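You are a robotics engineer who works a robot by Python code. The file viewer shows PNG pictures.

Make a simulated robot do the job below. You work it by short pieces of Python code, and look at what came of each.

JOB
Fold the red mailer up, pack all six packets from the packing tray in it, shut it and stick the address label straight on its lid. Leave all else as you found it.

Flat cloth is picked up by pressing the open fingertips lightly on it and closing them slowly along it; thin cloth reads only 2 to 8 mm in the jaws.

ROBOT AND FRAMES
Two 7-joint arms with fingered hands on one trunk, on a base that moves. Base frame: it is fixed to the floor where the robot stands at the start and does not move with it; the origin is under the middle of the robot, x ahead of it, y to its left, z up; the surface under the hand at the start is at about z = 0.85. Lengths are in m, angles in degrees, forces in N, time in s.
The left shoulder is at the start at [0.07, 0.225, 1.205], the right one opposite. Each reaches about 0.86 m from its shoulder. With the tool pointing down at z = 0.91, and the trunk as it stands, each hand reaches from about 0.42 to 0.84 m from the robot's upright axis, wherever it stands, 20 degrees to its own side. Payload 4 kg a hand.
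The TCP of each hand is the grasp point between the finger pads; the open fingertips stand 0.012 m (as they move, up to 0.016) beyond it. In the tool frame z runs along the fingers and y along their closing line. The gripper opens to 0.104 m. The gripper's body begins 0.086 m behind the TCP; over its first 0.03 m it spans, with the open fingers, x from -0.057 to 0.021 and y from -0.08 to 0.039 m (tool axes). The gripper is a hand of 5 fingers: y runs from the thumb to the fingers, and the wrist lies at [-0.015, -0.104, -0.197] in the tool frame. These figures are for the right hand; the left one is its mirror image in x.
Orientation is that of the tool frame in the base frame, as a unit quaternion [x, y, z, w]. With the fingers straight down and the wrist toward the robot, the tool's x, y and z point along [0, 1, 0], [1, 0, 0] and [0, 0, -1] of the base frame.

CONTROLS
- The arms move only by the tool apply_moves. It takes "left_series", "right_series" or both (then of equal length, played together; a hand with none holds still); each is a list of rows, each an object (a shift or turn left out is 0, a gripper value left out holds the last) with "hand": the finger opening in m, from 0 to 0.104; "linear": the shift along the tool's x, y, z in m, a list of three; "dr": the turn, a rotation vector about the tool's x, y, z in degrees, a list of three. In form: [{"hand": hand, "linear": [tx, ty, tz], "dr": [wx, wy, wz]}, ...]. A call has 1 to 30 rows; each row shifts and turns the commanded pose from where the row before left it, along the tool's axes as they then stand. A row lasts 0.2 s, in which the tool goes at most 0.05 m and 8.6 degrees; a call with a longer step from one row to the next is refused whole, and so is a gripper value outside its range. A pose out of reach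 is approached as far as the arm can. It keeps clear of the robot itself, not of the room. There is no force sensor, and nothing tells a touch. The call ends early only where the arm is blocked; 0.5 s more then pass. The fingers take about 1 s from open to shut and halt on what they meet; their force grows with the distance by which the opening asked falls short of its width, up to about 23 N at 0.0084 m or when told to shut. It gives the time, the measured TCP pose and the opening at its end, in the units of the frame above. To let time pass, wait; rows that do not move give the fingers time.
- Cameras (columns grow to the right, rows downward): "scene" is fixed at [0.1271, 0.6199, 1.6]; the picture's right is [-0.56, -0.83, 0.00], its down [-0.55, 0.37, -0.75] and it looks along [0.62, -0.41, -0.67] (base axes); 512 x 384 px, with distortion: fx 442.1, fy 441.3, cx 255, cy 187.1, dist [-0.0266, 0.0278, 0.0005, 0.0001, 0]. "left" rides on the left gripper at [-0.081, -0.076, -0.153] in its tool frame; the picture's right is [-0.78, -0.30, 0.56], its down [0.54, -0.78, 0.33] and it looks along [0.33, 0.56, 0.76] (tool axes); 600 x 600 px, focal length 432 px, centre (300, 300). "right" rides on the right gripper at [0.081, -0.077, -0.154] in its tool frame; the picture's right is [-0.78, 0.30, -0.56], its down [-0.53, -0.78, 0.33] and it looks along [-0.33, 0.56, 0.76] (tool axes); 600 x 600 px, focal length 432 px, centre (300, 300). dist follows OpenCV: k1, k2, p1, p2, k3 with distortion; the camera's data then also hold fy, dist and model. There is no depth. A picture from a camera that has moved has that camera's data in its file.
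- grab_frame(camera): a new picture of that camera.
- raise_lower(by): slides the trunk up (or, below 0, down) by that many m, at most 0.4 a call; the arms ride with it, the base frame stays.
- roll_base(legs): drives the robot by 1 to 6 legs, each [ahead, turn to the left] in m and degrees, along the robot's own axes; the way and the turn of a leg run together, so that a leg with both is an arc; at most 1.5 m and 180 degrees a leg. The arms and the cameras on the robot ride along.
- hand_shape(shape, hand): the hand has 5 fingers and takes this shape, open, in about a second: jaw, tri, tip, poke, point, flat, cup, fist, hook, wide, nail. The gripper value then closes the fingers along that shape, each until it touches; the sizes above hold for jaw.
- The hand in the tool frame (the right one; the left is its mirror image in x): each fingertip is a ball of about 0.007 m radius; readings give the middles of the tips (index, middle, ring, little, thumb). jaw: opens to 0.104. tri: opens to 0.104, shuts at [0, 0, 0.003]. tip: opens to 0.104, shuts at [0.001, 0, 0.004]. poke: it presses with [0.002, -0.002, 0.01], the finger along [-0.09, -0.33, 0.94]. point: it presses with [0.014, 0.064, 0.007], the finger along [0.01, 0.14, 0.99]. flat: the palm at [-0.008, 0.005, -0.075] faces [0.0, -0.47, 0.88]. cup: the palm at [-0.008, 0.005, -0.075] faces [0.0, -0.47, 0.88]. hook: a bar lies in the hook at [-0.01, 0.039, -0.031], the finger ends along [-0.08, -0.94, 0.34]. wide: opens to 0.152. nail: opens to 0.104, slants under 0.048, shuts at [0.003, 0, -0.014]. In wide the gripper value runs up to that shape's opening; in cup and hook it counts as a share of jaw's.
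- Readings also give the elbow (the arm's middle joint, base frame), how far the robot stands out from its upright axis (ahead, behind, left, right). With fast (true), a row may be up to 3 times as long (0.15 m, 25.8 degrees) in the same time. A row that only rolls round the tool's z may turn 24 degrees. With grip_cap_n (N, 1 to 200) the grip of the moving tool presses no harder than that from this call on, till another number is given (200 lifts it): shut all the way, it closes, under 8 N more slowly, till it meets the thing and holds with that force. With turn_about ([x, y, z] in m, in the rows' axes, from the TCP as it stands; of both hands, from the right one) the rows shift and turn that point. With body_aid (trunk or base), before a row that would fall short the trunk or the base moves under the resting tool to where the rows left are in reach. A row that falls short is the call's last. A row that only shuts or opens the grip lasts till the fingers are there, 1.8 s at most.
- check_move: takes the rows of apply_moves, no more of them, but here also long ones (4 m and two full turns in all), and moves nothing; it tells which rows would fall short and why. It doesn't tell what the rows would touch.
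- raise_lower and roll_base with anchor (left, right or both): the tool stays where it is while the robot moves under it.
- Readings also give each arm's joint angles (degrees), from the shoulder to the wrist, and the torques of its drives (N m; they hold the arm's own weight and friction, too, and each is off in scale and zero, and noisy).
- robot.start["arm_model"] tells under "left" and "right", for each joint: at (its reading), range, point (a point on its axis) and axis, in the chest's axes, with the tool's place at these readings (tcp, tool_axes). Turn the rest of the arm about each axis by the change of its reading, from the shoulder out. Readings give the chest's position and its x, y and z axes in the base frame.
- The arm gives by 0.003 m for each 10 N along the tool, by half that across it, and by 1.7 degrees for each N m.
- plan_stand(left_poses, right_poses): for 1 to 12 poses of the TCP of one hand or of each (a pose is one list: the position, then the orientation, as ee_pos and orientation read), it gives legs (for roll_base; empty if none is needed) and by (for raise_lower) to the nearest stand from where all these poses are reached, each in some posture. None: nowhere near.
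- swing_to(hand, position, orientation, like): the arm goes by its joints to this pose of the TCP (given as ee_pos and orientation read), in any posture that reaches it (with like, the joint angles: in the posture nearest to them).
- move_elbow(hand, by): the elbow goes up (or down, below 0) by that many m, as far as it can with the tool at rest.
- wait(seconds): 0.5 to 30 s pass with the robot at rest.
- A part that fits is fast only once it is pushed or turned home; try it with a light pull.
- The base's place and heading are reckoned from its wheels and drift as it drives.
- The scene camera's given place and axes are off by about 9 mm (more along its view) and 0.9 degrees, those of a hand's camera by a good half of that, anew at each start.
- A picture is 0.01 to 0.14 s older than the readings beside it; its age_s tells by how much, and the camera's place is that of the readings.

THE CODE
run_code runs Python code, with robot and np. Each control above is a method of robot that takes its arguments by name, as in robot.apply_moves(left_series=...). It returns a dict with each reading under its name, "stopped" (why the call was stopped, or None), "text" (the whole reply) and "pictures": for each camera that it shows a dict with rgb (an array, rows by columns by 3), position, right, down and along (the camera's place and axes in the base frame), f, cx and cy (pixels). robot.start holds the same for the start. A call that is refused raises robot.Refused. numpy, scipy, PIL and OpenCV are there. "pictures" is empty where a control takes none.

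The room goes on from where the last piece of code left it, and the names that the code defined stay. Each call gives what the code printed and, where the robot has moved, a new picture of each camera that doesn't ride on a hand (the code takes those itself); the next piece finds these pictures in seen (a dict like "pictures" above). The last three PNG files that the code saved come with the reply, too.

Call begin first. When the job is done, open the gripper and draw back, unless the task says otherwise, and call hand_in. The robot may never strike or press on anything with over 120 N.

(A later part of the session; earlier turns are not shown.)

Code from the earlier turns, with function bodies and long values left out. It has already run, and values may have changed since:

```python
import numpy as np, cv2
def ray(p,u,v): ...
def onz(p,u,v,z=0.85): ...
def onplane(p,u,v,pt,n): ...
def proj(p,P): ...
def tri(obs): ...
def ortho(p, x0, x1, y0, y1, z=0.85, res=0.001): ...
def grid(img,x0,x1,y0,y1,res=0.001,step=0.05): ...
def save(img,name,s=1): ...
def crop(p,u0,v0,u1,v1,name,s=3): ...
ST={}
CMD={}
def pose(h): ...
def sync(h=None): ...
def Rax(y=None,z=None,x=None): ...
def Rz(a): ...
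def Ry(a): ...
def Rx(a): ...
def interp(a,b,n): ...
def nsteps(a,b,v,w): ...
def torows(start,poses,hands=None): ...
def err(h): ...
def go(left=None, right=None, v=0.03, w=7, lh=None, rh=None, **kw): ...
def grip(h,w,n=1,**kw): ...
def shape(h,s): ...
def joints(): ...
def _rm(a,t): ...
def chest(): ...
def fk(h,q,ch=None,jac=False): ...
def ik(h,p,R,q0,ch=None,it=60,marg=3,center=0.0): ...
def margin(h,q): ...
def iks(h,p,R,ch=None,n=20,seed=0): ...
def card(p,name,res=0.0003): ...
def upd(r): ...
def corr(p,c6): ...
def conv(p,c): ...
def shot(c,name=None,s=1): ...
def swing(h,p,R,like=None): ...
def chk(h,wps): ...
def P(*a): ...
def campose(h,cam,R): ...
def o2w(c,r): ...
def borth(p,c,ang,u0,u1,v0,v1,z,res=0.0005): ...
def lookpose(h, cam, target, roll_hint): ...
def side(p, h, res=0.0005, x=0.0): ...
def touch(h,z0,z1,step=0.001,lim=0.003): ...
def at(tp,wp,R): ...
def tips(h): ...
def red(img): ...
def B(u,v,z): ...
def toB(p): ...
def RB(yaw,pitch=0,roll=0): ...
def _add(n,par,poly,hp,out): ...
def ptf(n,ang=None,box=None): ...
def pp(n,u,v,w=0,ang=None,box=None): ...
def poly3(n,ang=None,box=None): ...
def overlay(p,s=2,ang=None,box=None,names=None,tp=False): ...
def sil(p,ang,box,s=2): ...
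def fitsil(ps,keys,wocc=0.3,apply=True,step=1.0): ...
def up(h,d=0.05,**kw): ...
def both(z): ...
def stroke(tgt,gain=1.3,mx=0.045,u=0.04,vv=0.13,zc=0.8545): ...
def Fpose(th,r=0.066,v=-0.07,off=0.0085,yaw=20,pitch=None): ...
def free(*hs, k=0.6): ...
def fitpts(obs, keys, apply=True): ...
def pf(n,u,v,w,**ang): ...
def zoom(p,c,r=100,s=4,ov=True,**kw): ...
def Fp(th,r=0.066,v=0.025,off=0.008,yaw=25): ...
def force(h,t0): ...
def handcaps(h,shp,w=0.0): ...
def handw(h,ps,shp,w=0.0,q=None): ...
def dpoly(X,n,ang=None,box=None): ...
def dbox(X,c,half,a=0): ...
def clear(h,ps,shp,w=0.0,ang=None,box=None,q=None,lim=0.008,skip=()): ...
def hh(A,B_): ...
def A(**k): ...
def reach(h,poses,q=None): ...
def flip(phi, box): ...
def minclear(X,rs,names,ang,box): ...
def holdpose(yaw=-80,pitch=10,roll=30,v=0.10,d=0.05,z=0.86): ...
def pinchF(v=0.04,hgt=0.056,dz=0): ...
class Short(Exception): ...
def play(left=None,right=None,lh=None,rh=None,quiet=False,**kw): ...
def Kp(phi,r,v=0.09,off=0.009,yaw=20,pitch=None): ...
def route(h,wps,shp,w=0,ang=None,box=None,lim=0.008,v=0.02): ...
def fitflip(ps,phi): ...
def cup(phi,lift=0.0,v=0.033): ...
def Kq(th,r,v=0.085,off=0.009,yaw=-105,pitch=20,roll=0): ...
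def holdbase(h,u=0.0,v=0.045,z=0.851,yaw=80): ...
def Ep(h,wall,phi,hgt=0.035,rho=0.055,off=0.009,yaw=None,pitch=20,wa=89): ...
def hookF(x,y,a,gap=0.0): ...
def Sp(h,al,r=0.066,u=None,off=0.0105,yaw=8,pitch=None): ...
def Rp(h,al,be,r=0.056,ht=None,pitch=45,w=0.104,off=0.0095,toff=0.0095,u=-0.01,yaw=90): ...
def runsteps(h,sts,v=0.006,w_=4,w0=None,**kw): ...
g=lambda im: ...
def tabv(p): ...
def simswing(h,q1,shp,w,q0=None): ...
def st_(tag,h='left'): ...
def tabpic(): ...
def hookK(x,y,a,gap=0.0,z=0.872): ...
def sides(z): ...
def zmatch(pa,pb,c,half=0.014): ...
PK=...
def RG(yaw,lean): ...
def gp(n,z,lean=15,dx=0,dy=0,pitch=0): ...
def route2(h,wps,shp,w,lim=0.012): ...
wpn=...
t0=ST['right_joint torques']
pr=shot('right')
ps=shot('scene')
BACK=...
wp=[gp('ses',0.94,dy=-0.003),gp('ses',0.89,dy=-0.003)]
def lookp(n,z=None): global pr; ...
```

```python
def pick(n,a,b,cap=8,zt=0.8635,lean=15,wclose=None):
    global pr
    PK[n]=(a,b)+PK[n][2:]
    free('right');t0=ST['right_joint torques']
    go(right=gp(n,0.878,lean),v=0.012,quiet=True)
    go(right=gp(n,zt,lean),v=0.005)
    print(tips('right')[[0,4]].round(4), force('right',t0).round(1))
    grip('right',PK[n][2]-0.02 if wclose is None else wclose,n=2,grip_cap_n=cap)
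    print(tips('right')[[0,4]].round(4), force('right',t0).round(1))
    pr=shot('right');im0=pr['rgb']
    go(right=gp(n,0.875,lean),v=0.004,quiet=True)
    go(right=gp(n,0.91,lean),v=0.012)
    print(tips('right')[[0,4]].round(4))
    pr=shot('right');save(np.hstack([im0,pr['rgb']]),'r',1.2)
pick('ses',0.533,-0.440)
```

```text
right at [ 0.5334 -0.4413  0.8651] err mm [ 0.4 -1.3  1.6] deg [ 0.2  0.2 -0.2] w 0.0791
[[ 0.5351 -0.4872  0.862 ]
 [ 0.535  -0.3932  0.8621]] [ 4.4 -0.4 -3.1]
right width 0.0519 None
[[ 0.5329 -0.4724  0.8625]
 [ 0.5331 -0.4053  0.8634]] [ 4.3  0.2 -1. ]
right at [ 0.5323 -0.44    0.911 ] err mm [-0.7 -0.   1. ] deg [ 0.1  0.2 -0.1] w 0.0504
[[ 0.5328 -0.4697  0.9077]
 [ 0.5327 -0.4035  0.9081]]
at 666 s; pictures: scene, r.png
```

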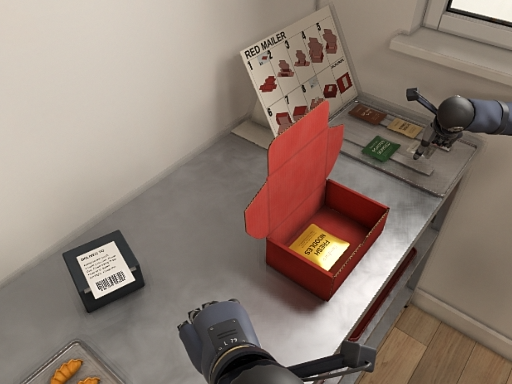

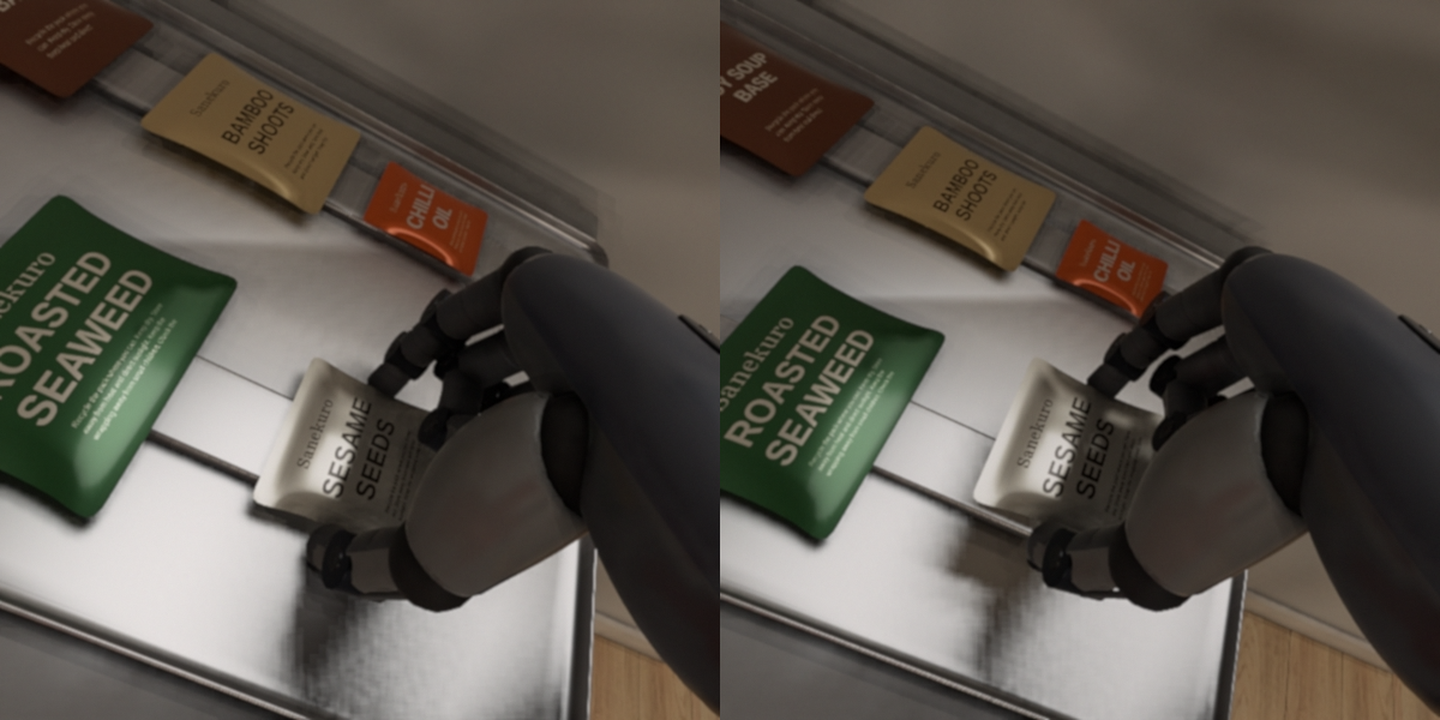

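```python
for yaw,pit in ((90,0),(90,-10),(0,0),(30,0),(60,0)):
    for v in (-0.045,-0.055,-0.062):
        ps_=(B(0.02 if yaw==90 else 0.012,v,0.872),RB(yaw,pit))
        q,e,_=ik('right',*ps_,[72,26,-54,92,92,-85,-29],center=0.2)
        print(yaw,pit,v,round(e,4),clear('right',ps_,'tip',0.066,q=q,lim=0.007))
```

```text
90 0 -0.045 0.0 palm/lid:4 little/lid:5 little/K:6
90 0 -0.055 0.0 thumb/Ir:3 palm/lid:4 thumb/Pr:4 little/lid:5 little/K:6
90 0 -0.062 0.0 thumb/Ir:-4 thumb/Pr:-2 thumbtip/Ir:1 thumb/Ker:1 thumb/Sr:3 palm/lid:4 thumbtip/Ker:4
90 -10 -0.045 0.0 indextip/base:2 palm/lid:3 little/lid:5 indextip/table:5 little/K:5
90 -10 -0.055 0.0 indextip/base:2 palm/lid:3 little/lid:5 indextip/table:5 little/K:5
90 -10 -0.062 0.0 thumbtip/Ir:1 indextip/base:2 thumb/Ir:3 palm/lid:3 little/lid:5 thumbtip/Ker:5 indextip/table:5
0 0 -0.045 0.0 
0 0 -0.055 0.0 little/Ir:1 little/Pr:1 little/Ker:5
0 0 -0.062 0.0 little/Ir:-6 little/Pr:-6 little/Ker:-2 little/Sr:1 littletip/Ir:1 littletip/Pr:3 littletip/Ker:5
30 0 -0.045 0.0 palm/lid:7
30 0 -0.055 0.0 palm/lid:7
30 0 -0.062 0.0 little/Ir:3 littletip/Ir:5 littletip/Pr:5 palm/lid:7
60 0 -0.045 0.0 palm/lid:2 little/lid:4
60 0 -0.055 0.0 palm/lid:2 little/lid:4
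60 0 -0.062 0.0 palm/lid:2 thumb/Ir:4 little/lid:4 thumb/Pr:5 thumbtip/Ir:6
at 666 s; pictures: none, as the robot has not moved
```

```python
FWD=[(P(0.60,-0.42,0.98),RG(-60,12)),(P(0.60,-0.38,0.98),RG(0,8)),(P(0.56,-0.30,0.98),RG(60,5)),(P(0.55,-0.2,0.98),RG(90,3))]
def place(u,v,z,wopen,shp='tip',pit=0,pre=[]):
    global pr,ps
    p,R=CMD['right']
    wp=[(p+P(0,0,0.95-p[2]),R)]+pre+FWD+[(B(-0.005,v,0.98),RB(90,pit)),(B(u,v,0.95),RB(90,pit))]
    go(right=wp,v=0.025,w=7)
    free('right');t0=ST['right_joint torques']
    pr=shot('right');im0=pr['rgb']
    go(right=(B(u,v,z+0.012),RB(90,pit)),v=0.015,quiet=True)
    go(right=(B(u,v,z),RB(90,pit)),v=0.005)
    print(force('right',t0).round(1))
    grip('right',wopen,n=2)
    go(right=[(B(u,v,z+0.03),RB(90,pit)),(B(0.0,v,0.98),RB(90))],v=0.015)
    pr=shot('right');save(np.hstack([im0,pr['rgb']]),'r',1.2)
    ps=shot('scene');save(overlay(ps,4)[640:1260,940:1640],'s')
place(0.015,-0.054,0.878,0.066)
```

```text
right at [ 0.5891 -0.1007  0.9497] err mm [-0.6 -0.6 -0.3] deg [-0.  -0.1  0.1] w 0.0504
right at [ 0.5886 -0.0992  0.8816] err mm [-1.1  0.9  3.6] deg [ 0.2 -0.3  0.1] w 0.0498
[ 0.7 -0.1  4.4]
right width 0.0689 None
right at [ 0.5745 -0.0994  0.9808] err mm [-0.2  0.6  0.8] deg [-0.3  0.1  0.1] w 0.0658
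at 680 s; pictures: scene, r.png, s.png
```

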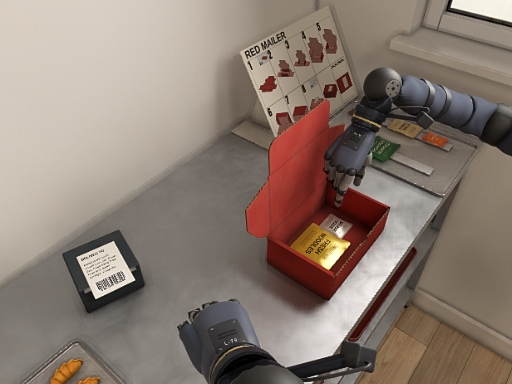

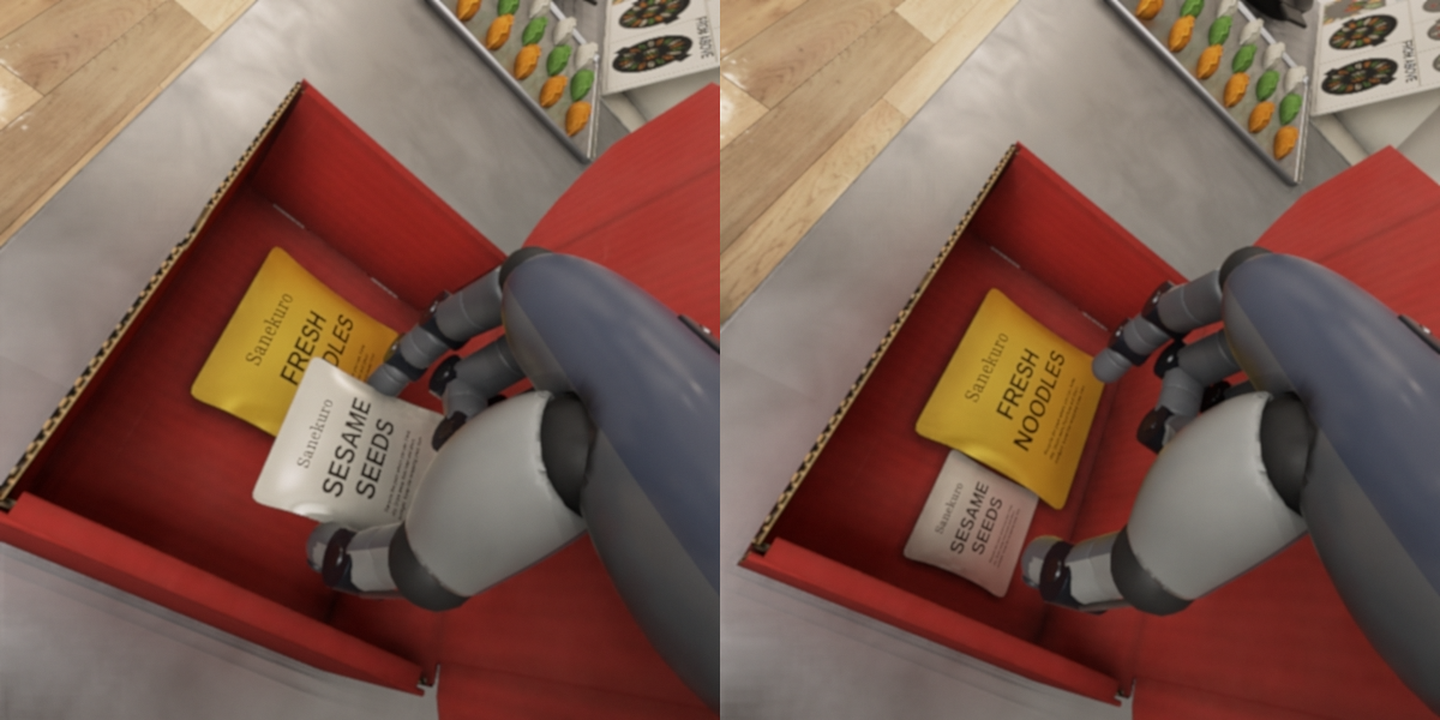

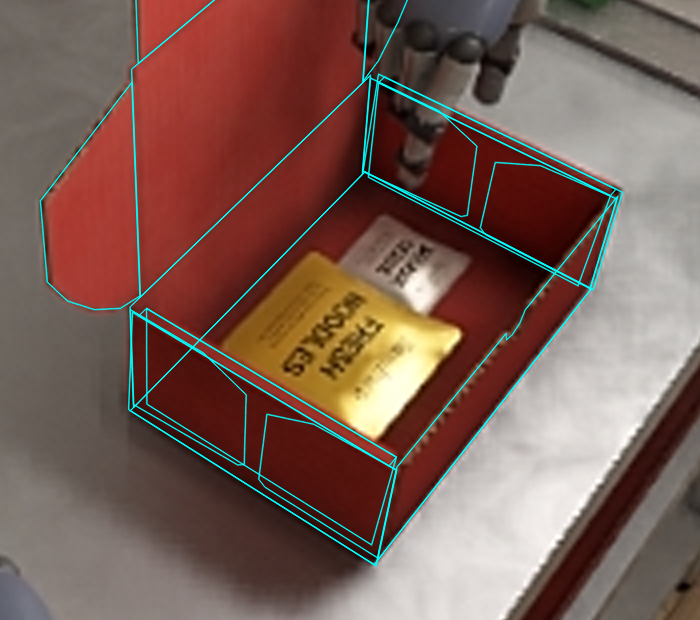

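```python
def above(n,wopen,dy=-0.005,dx=-0.003):
    go(right=BACK,v=0.04,w=8,rh=wopen)
    wp=[gp(n,0.94,dy=dy,dx=dx),gp(n,0.89,dy=dy,dx=dx)]
    route2('right',wp,'tip',wopen)
    go(right=wp,v=0.025,w=7); joints()
    lookp(n)
above('sea',0.104)
```

```text
right at [ 0.6199 -0.4203  0.9807] err mm [-0.1 -0.3  0.7] deg [-0.   0.2 -0.2] w 0.099
0 [  92.   59.  -92.   94.   53. -100.  127.] e 0.0
1 [ 82.  59. -88.  93.  48. -97. 129.] e 0.0
right every row is in reach
right at [ 0.6392 -0.4395  0.892 ] err mm [0.2 0.5 2. ] deg [0.1 0.1 0.3] w 0.099
L [-7.1, 85.2, 35.4, 117.9, 100.8, -68.2, -1.9] elb [0.1312 0.5533 1.1074]
R [60.0, 54.8, -55.6, 93.5, 33.6, -105.8, 117.9] elb [ 0.3051 -0.4826  1.0306]
ortho: a=0.720-0.0002*row, b=-0.350-0.0002*col
[[ 0.6395 -0.4976  0.8898]
 [ 0.6188 -0.4364  0.9365]
 [ 0.6006 -0.4331  0.939 ]
 [ 0.588  -0.4316  0.9427]
 [ 0.639  -0.381   0.89  ]]
at 687 s; pictures: scene, r.png, o.png
```

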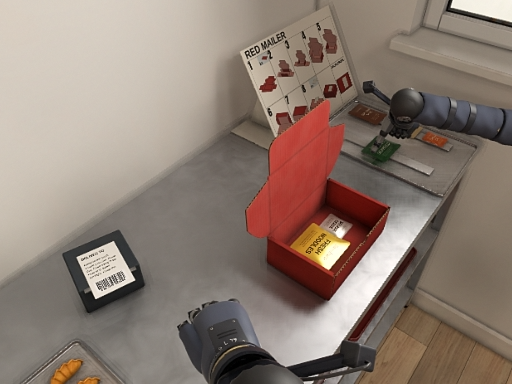

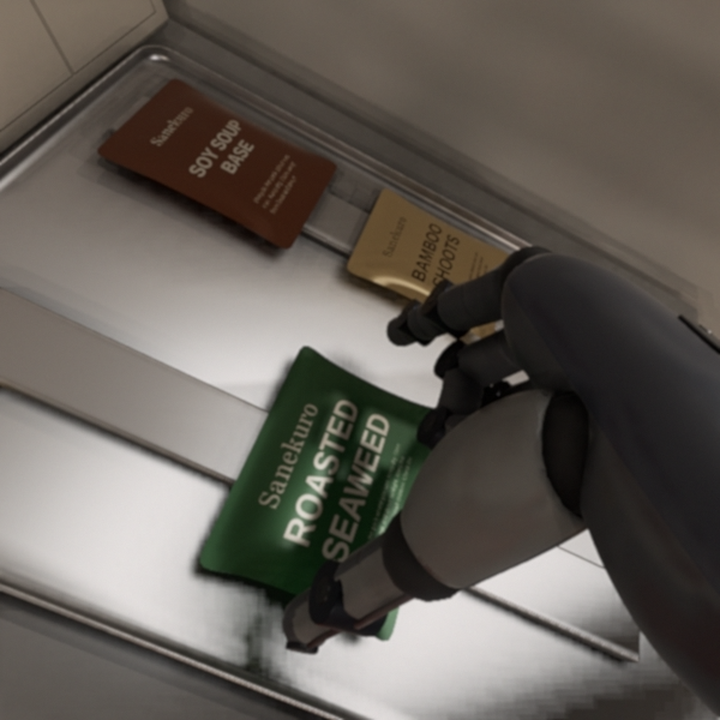

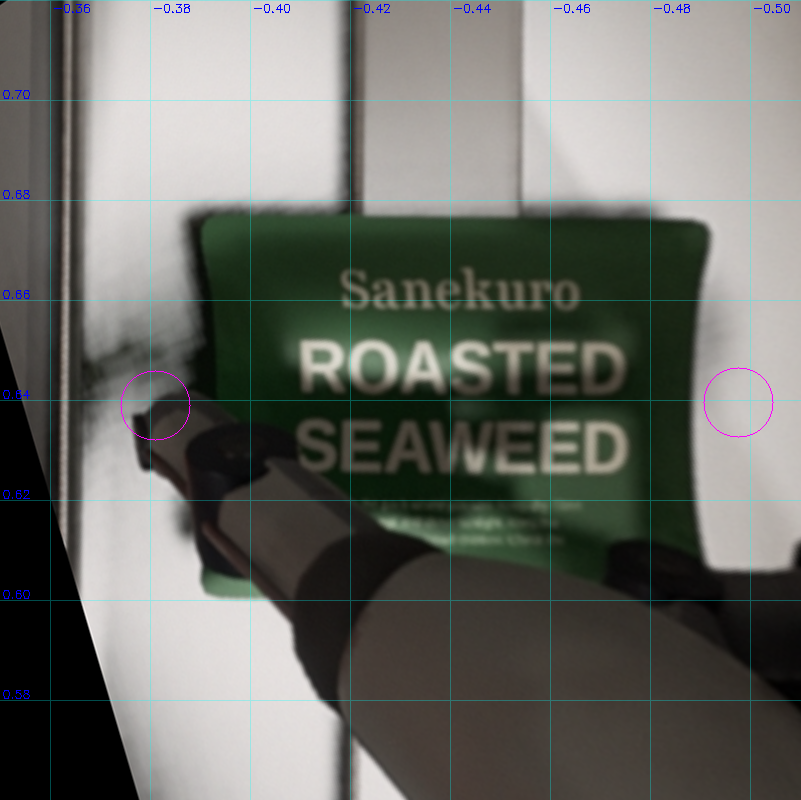

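```python
pick('sea',0.639,-0.4385,zt=0.861)
```

```text
right at [ 0.6383 -0.4398  0.8618] err mm [-0.7 -1.3  0.8] deg [ 0.1 -0.  -0.2] w 0.099
[[ 0.6381 -0.4979  0.8596]
 [ 0.6385 -0.3813  0.8599]] [-2.3  0.7  3.3]
right width 0.0934 None
[[ 0.6398 -0.4909  0.8602]
 [ 0.6398 -0.3832  0.8605]] [-0.8 -0.1  4.3]
right at [ 0.6378 -0.4384  0.911 ] err mm [-1.2  0.1  1. ] deg [-0.   0.1 -0.3] w 0.0923
[[ 0.6389 -0.4898  0.907 ]
 [ 0.6388 -0.3821  0.9075]]
at 692 s; pictures: scene, r.png
```

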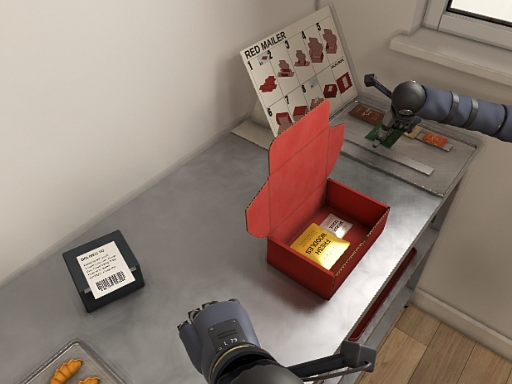

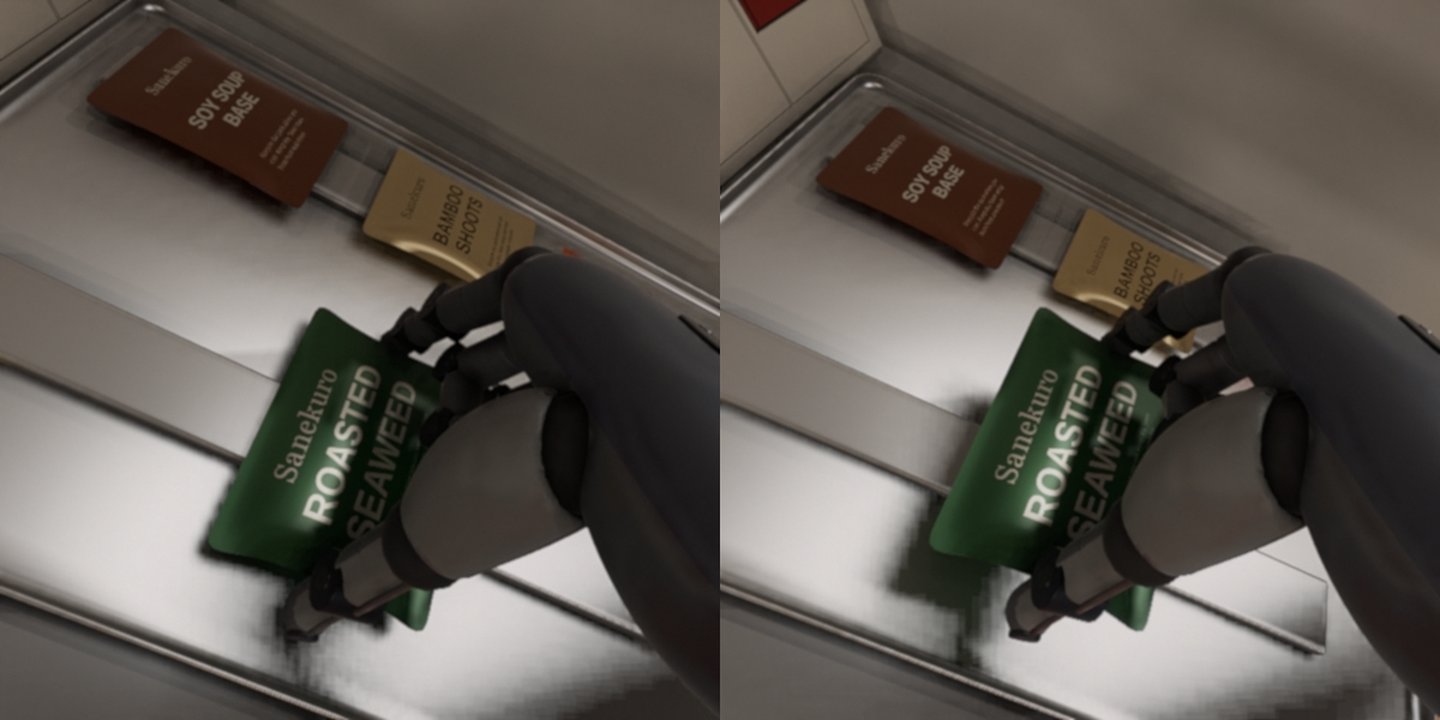

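```python
place(0.015,0.022,0.889,0.104)
```

```text
right at [ 0.5902 -0.0249  0.9496] err mm [ 0.1 -0.8 -0.4] deg [-0.2 -0.2 -0.2] w 0.0923
right at [ 0.5907 -0.0235  0.8886] err mm [ 0.5  0.5 -0.4] deg [-0.  -0.2 -0.2] w 0.0922
[1.4 1.3 0.1]
right width 0.0989 None
right at [ 0.5749 -0.0246  0.9786] err mm [-0.2 -0.6 -1.4] deg [-0.2 -0.3 -0.2] w 0.0989
at 710 s; pictures: scene, r.png, s.png
```

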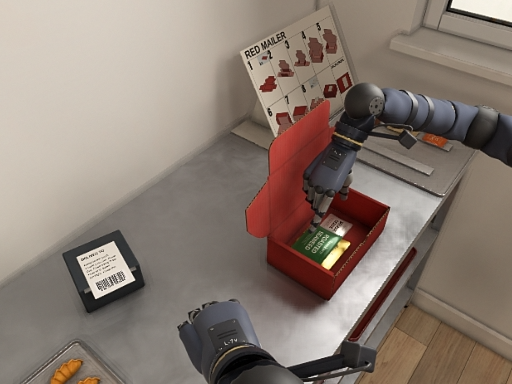

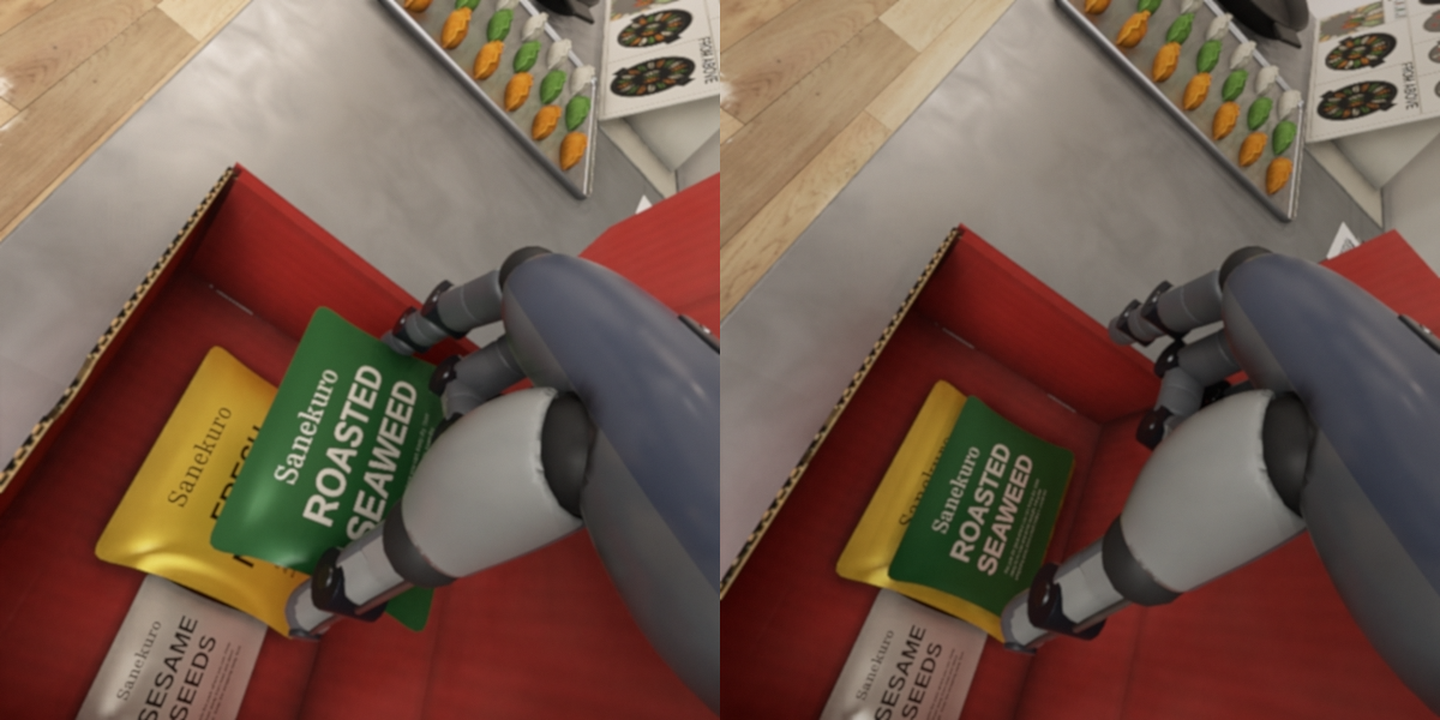

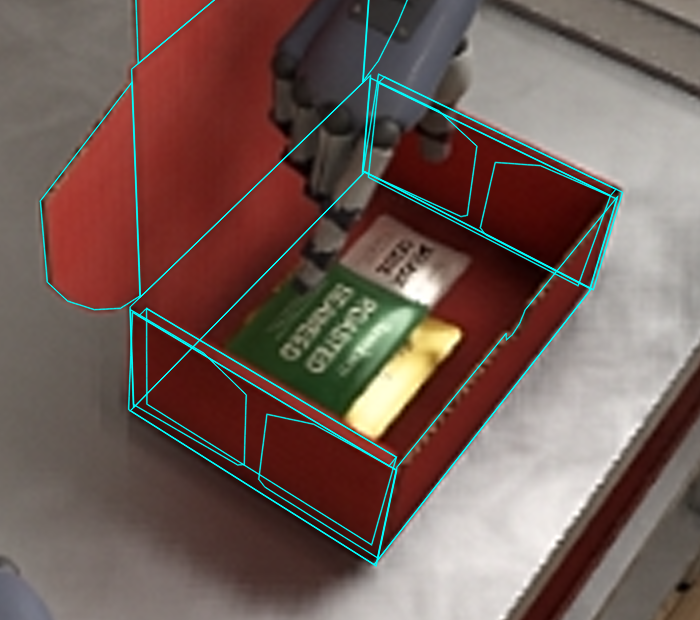

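```python
above('chi',0.066,dy=-0.001)
```

```text
right at [ 0.6197 -0.4205  0.982 ] err mm [-0.3 -0.5  2. ] deg [-0.3  0.2 -0.4] w 0.068
0 [ 73.  85. -72. 104.  49. -92. 113.] e 0.0
1 [ 62.  84. -68. 103.  46. -86. 118.] e 0.0
right every row is in reach
right at [ 0.5361 -0.5738  0.891 ] err mm [-0.9 -0.8  1. ] deg [-0.1  0.  -0.1] w 0.068
L [-7.2, 85.0, 35.4, 118.0, 100.6, -68.2, -1.9] elb [0.1327 0.5564 1.106 ]
R [48.6, 83.2, -53.5, 103.2, 44.8, -87.4, 116.3] elb [ 0.1714 -0.5513  1.0966]
ortho: a=0.620-0.0002*row, b=-0.490-0.0002*col
[[ 0.5369 -0.614   0.8878]
 [ 0.5156 -0.5696  0.9341]
 [ 0.4983 -0.5672  0.9379]
 [ 0.4858 -0.5656  0.9412]
 [ 0.5372 -0.5335  0.8876]]
at 718 s; pictures: scene, r.png, o.png
```

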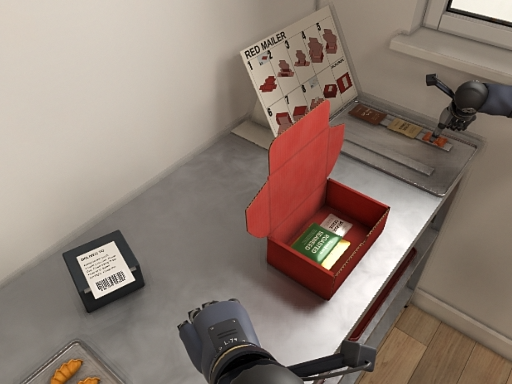

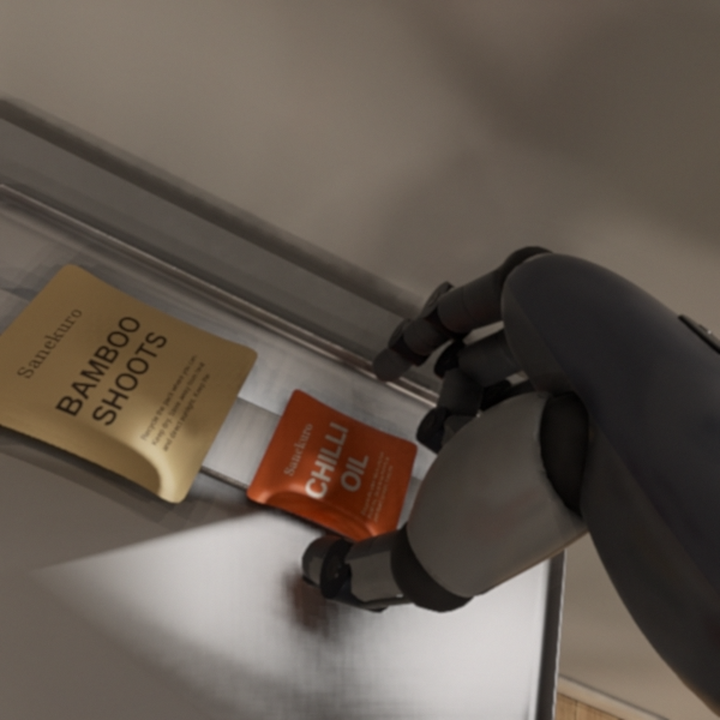

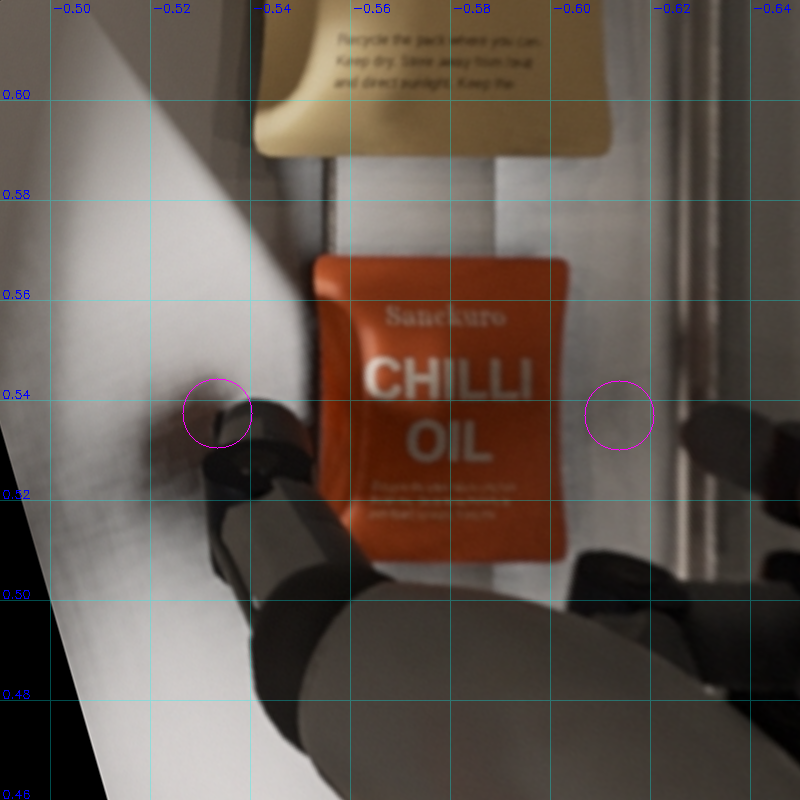

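```python
pick('chi',0.538,-0.5705,zt=0.8625)
```

```text
right at [ 0.537  -0.5706  0.8658] err mm [-1.  -0.1  3.3] deg [-0.1 -0.1 -0.1] w 0.0679
[[ 0.5378 -0.6107  0.8626]
 [ 0.5381 -0.5302  0.8624]] [1.2 0.4 4.5]
right width 0.0427 None
[[ 0.5384 -0.5959  0.8623]
 [ 0.5394 -0.5389  0.8632]] [1.  0.  4.5]
right at [ 0.5379 -0.569   0.9108] err mm [-0.1  1.5  0.8] deg [-0.2  0.1 -0.1] w 0.0396
[[ 0.5374 -0.5939  0.907 ]
 [ 0.5405 -0.5375  0.9083]]
at 723 s; pictures: scene, r.png
```

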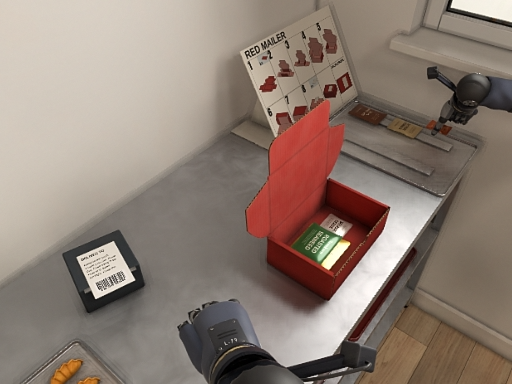

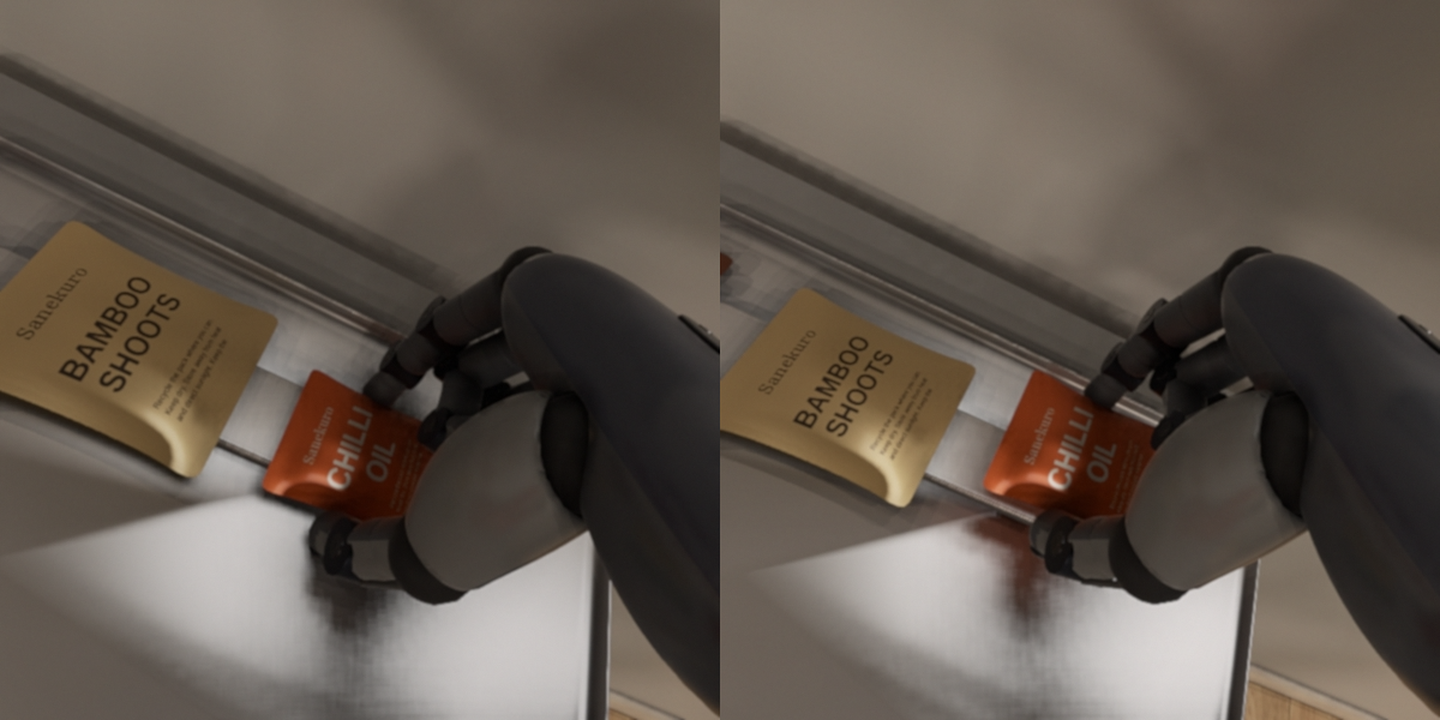

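```python
for z in (0.886,0.89): print(clear('right',(B(0.015,-0.061,z),RB(90)),'tip',0.054,lim=0.007))
place(0.015,-0.061,0.888,0.053)
```

```text
thumb/Ir:-1 thumb/Pr:-1 thumbtip/Ir:5 thumb/Sr:5 thumb/Ker:7
thumb/Ir:2 thumb/Pr:2 thumbtip/Ir:5 thumb/Ker:7
right at [ 0.5901 -0.1058  0.9475] err mm [ 0.4  1.3 -2.5] deg [-0.2 -0.1 -0.2] w 0.0402
right at [ 0.5904 -0.1066  0.8894] err mm [0.8 0.5 1.4] deg [-0.3 -0.2 -0.2] w 0.0402
[2.2 0.3 0. ]
right width 0.055 None
right at [ 0.5756 -0.1076  0.9817] err mm [ 0.9 -0.6  1.7] deg [-0.3 -0.2 -0.2] w 0.054
at 738 s; pictures: scene, r.png, s.png
```

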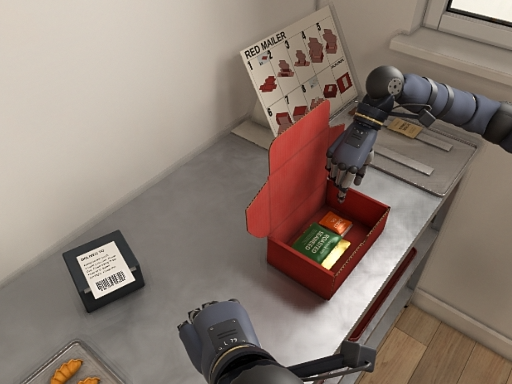

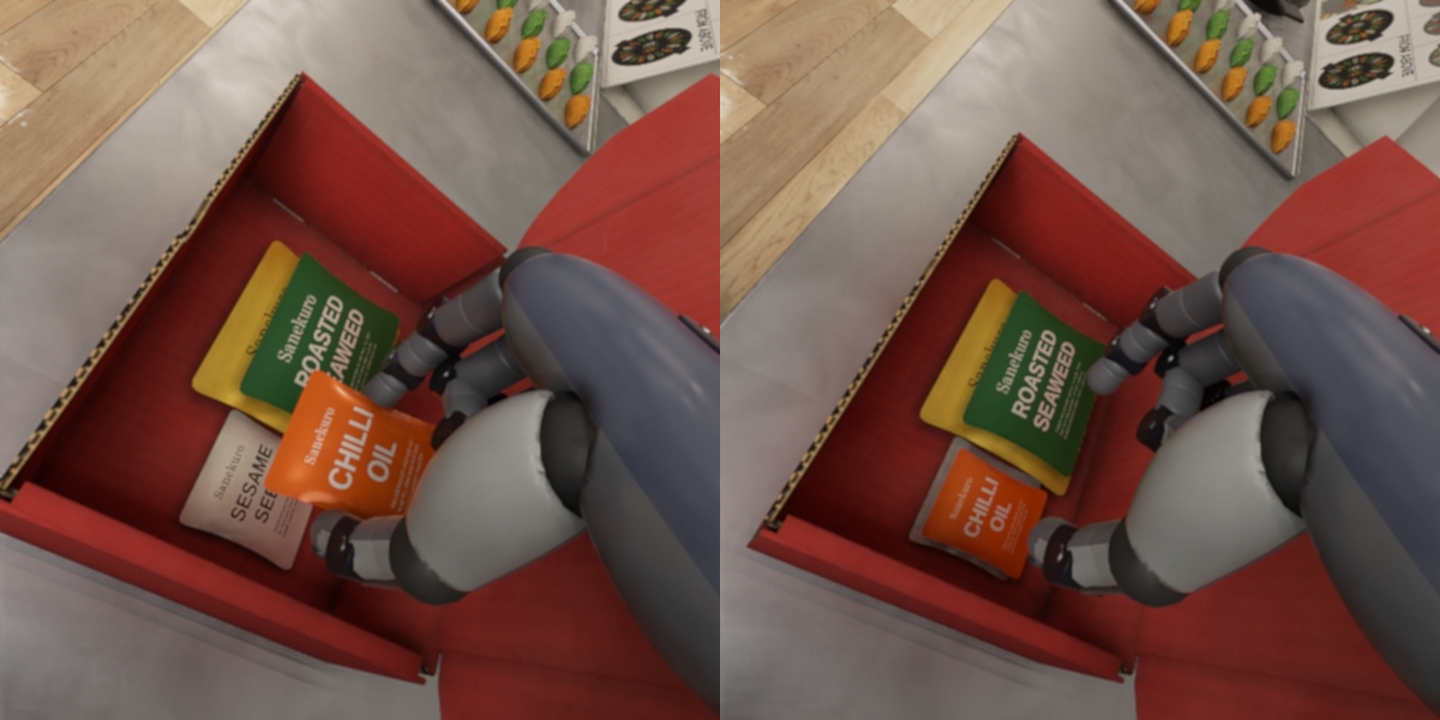

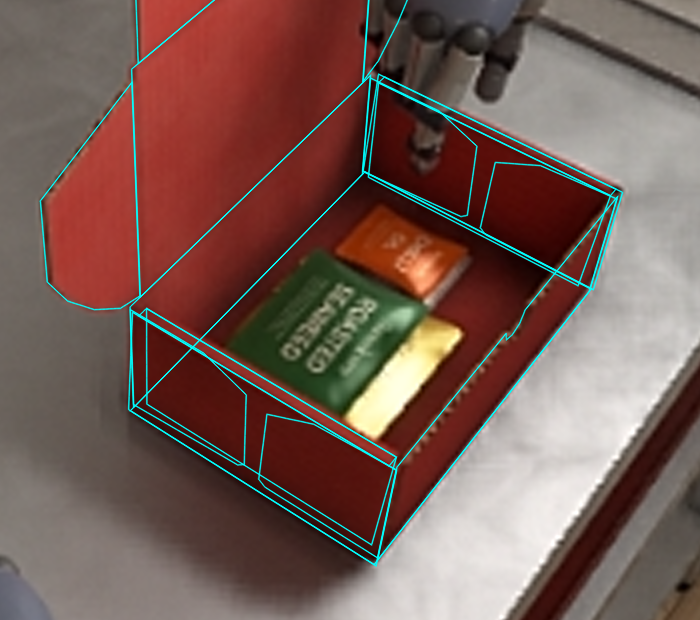

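```python
above('bam',0.084,dy=0.006,dx=-0.002)
```

```text
right at [ 0.6207 -0.42    0.9838] err mm [0.7 0.  3.8] deg [-0.1  0.1 -0.3] w 0.0854
0 [ 82.  68. -79.  84.  47. -90. 109.] e 0.0
1 [ 73.  68. -75.  83.  44. -86. 112.] e 0.0
right every row is in reach
right at [ 0.63   -0.5641  0.8932] err mm [-1.   0.9  3.2] deg [-0.3  0.1 -0.2] w 0.0854
L [-7.1, 85.2, 35.4, 117.9, 100.7, -68.2, -1.9] elb [0.1334 0.5541 1.1065]
R [59.0, 65.0, -54.7, 83.4, 37.0, -91.1, 107.0] elb [ 0.2624 -0.5148  1.0539]
ortho: a=0.710-0.0002*row, b=-0.490-0.0002*col
[[ 0.6306 -0.6133  0.8893]
 [ 0.6089 -0.5598  0.9364]
 [ 0.5915 -0.5566  0.9409]
 [ 0.5783 -0.5557  0.9439]
 [ 0.6308 -0.5146  0.8894]]
at 745 s; pictures: scene, r.png, o.png
```

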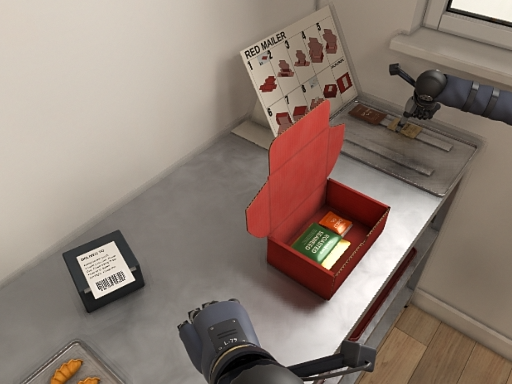

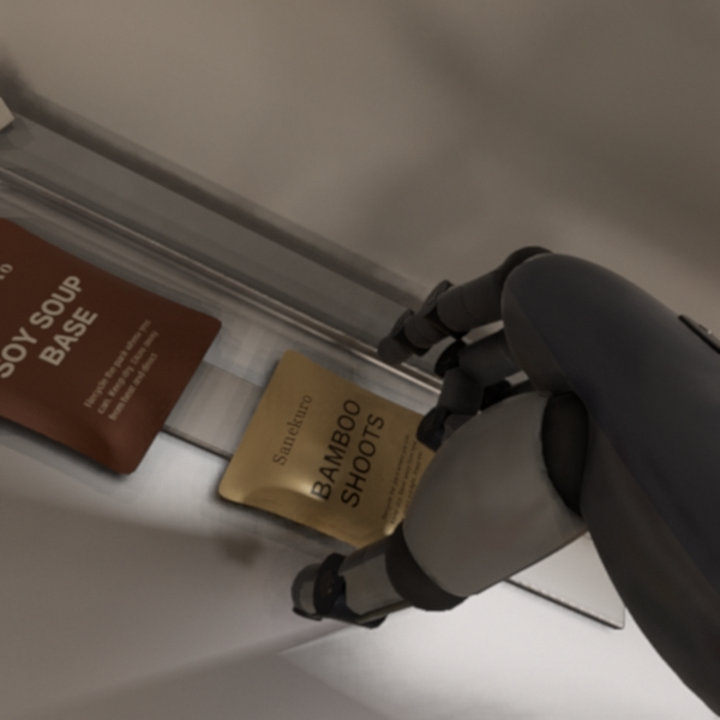

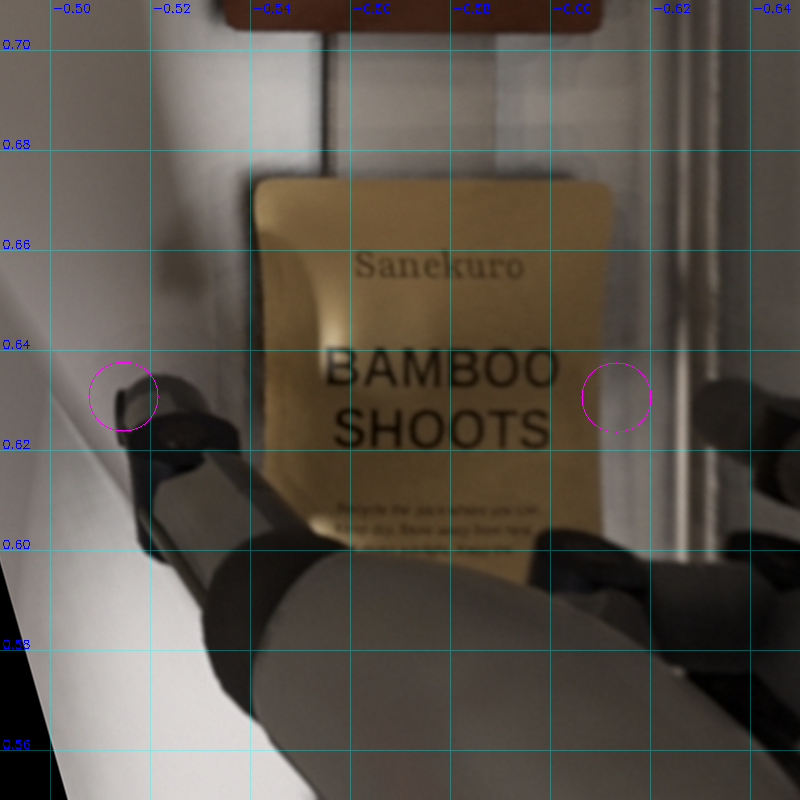

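```python
def pick2(n,a,b0,b,w0,cap=8,zt=0.8625,lean=15):
    global pr
    PK[n]=(a,b)+PK[n][2:]
    free('right');t0=ST['right_joint torques']
    go(right=gp(n,0.878,lean,dy=b0-b),v=0.012,quiet=True)
    go(right=gp(n,zt,lean,dy=b0-b),v=0.004)
    print(tips('right')[[0,4]].round(4), force('right',t0).round(1))
    if tips('right')[0][2]>0.866: print('index high'); pr=shot('right','r',1.2); return
    k=2;play(right=interp(CMD['right'],gp(n,zt,lean),k),rh=list(np.linspace(w0,w0-2*abs(b-b0)-0.004,k+1)[1:]),grip_cap_n=cap,quiet=True)
    grip('right',PK[n][2]-0.02,n=2,grip_cap_n=cap)
    print(tips('right')[[0,4]].round(4), force('right',t0).round(1))
    pr=shot('right');im0=pr['rgb']
    go(right=gp(n,0.875,lean),v=0.004,quiet=True)
    go(right=gp(n,0.91,lean),v=0.012)
    print(tips('right')[[0,4]].round(4))
    pr=shot('right');save(np.hstack([im0,pr['rgb']]),'r',1.2)
pick2('bam',0.632,-0.5665,-0.573,0.084,zt=0.862)
```

```text
right at [ 0.6324 -0.5676  0.8648] err mm [ 0.4 -1.1  2.8] deg [-0.3 -0.1 -0.2] w 0.0854
[[ 0.633  -0.6168  0.8609]
 [ 0.6332 -0.5181  0.861 ]] [-4.4  0.9  6.8]
right width 0.0605 None
[[ 0.6341 -0.6083  0.8604]
 [ 0.6347 -0.5328  0.8632]] [-4.1  2.8  8. ]
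right at [ 0.6315 -0.5736  0.9101] err mm [-0.5 -0.6  0.1] deg [-0.1 -0.1 -0.2] w 0.0601
[[ 0.6328 -0.6099  0.9056]
 [ 0.6324 -0.5342  0.9077]]
at 751 s; pictures: scene, r.png
```

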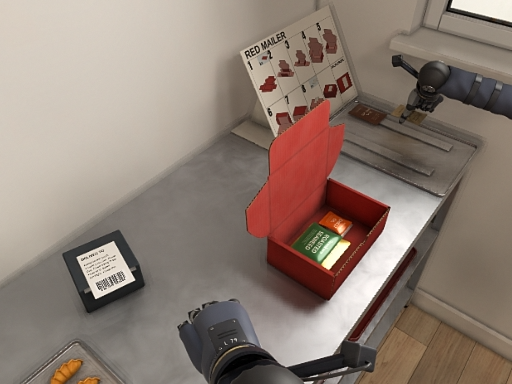

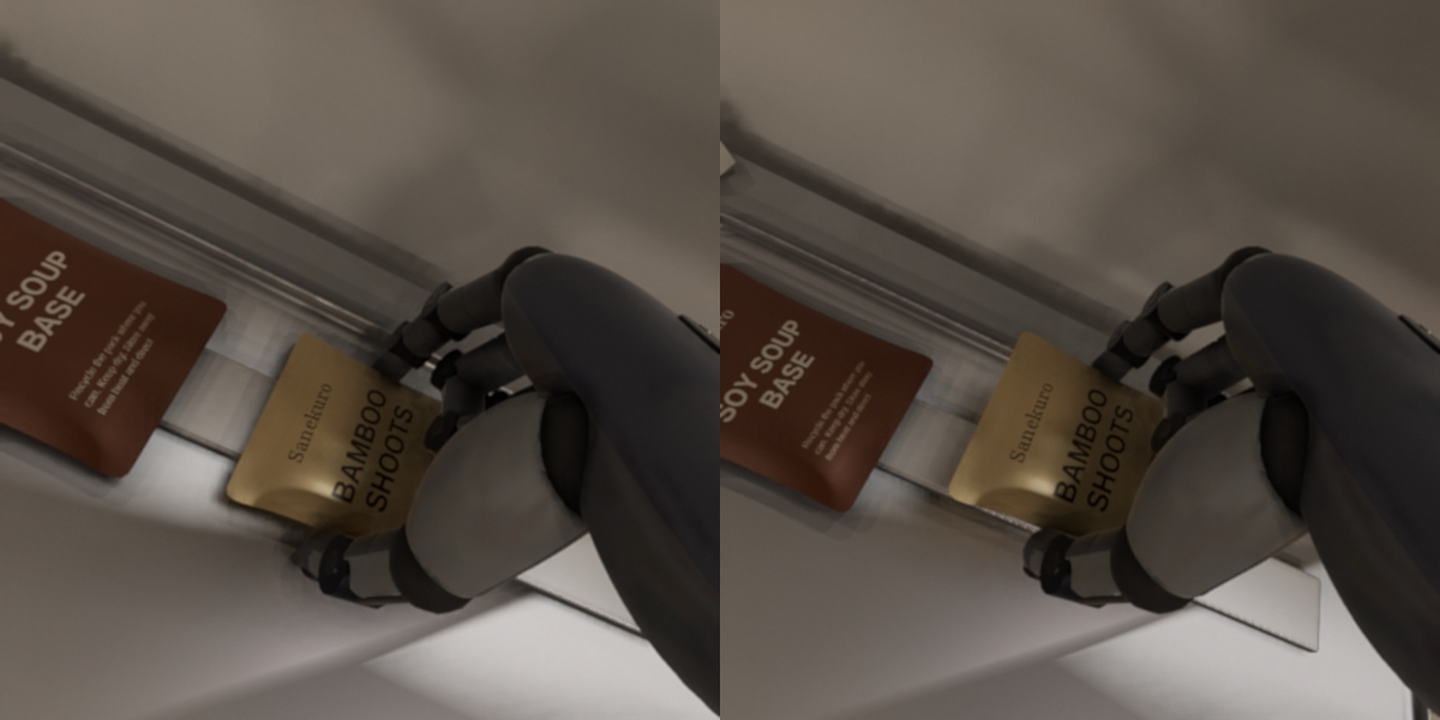

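```python
place(0.015,-0.042,0.902,0.076,pre=[(P(0.61,-0.49,0.97),RG(-80,14))])
```

```text
right at [ 0.5897 -0.089   0.95  ] err mm [-0.1 -0.9  0. ] deg [-0.  -0.2 -0. ] w 0.0614
right at [ 0.5906 -0.0894  0.9023] err mm [ 0.8 -1.3  0.3] deg [ 0.1 -0.4 -0.2] w 0.0614
[ 0.8 -0.7  0.3]
right width 0.0769 None
right at [ 0.5726 -0.0894  0.9809] err mm [-2.2 -1.4  0.9] deg [ 0.  -0.5 -0.2] w 0.0769
at 765 s; pictures: scene, r.png, s.png
```

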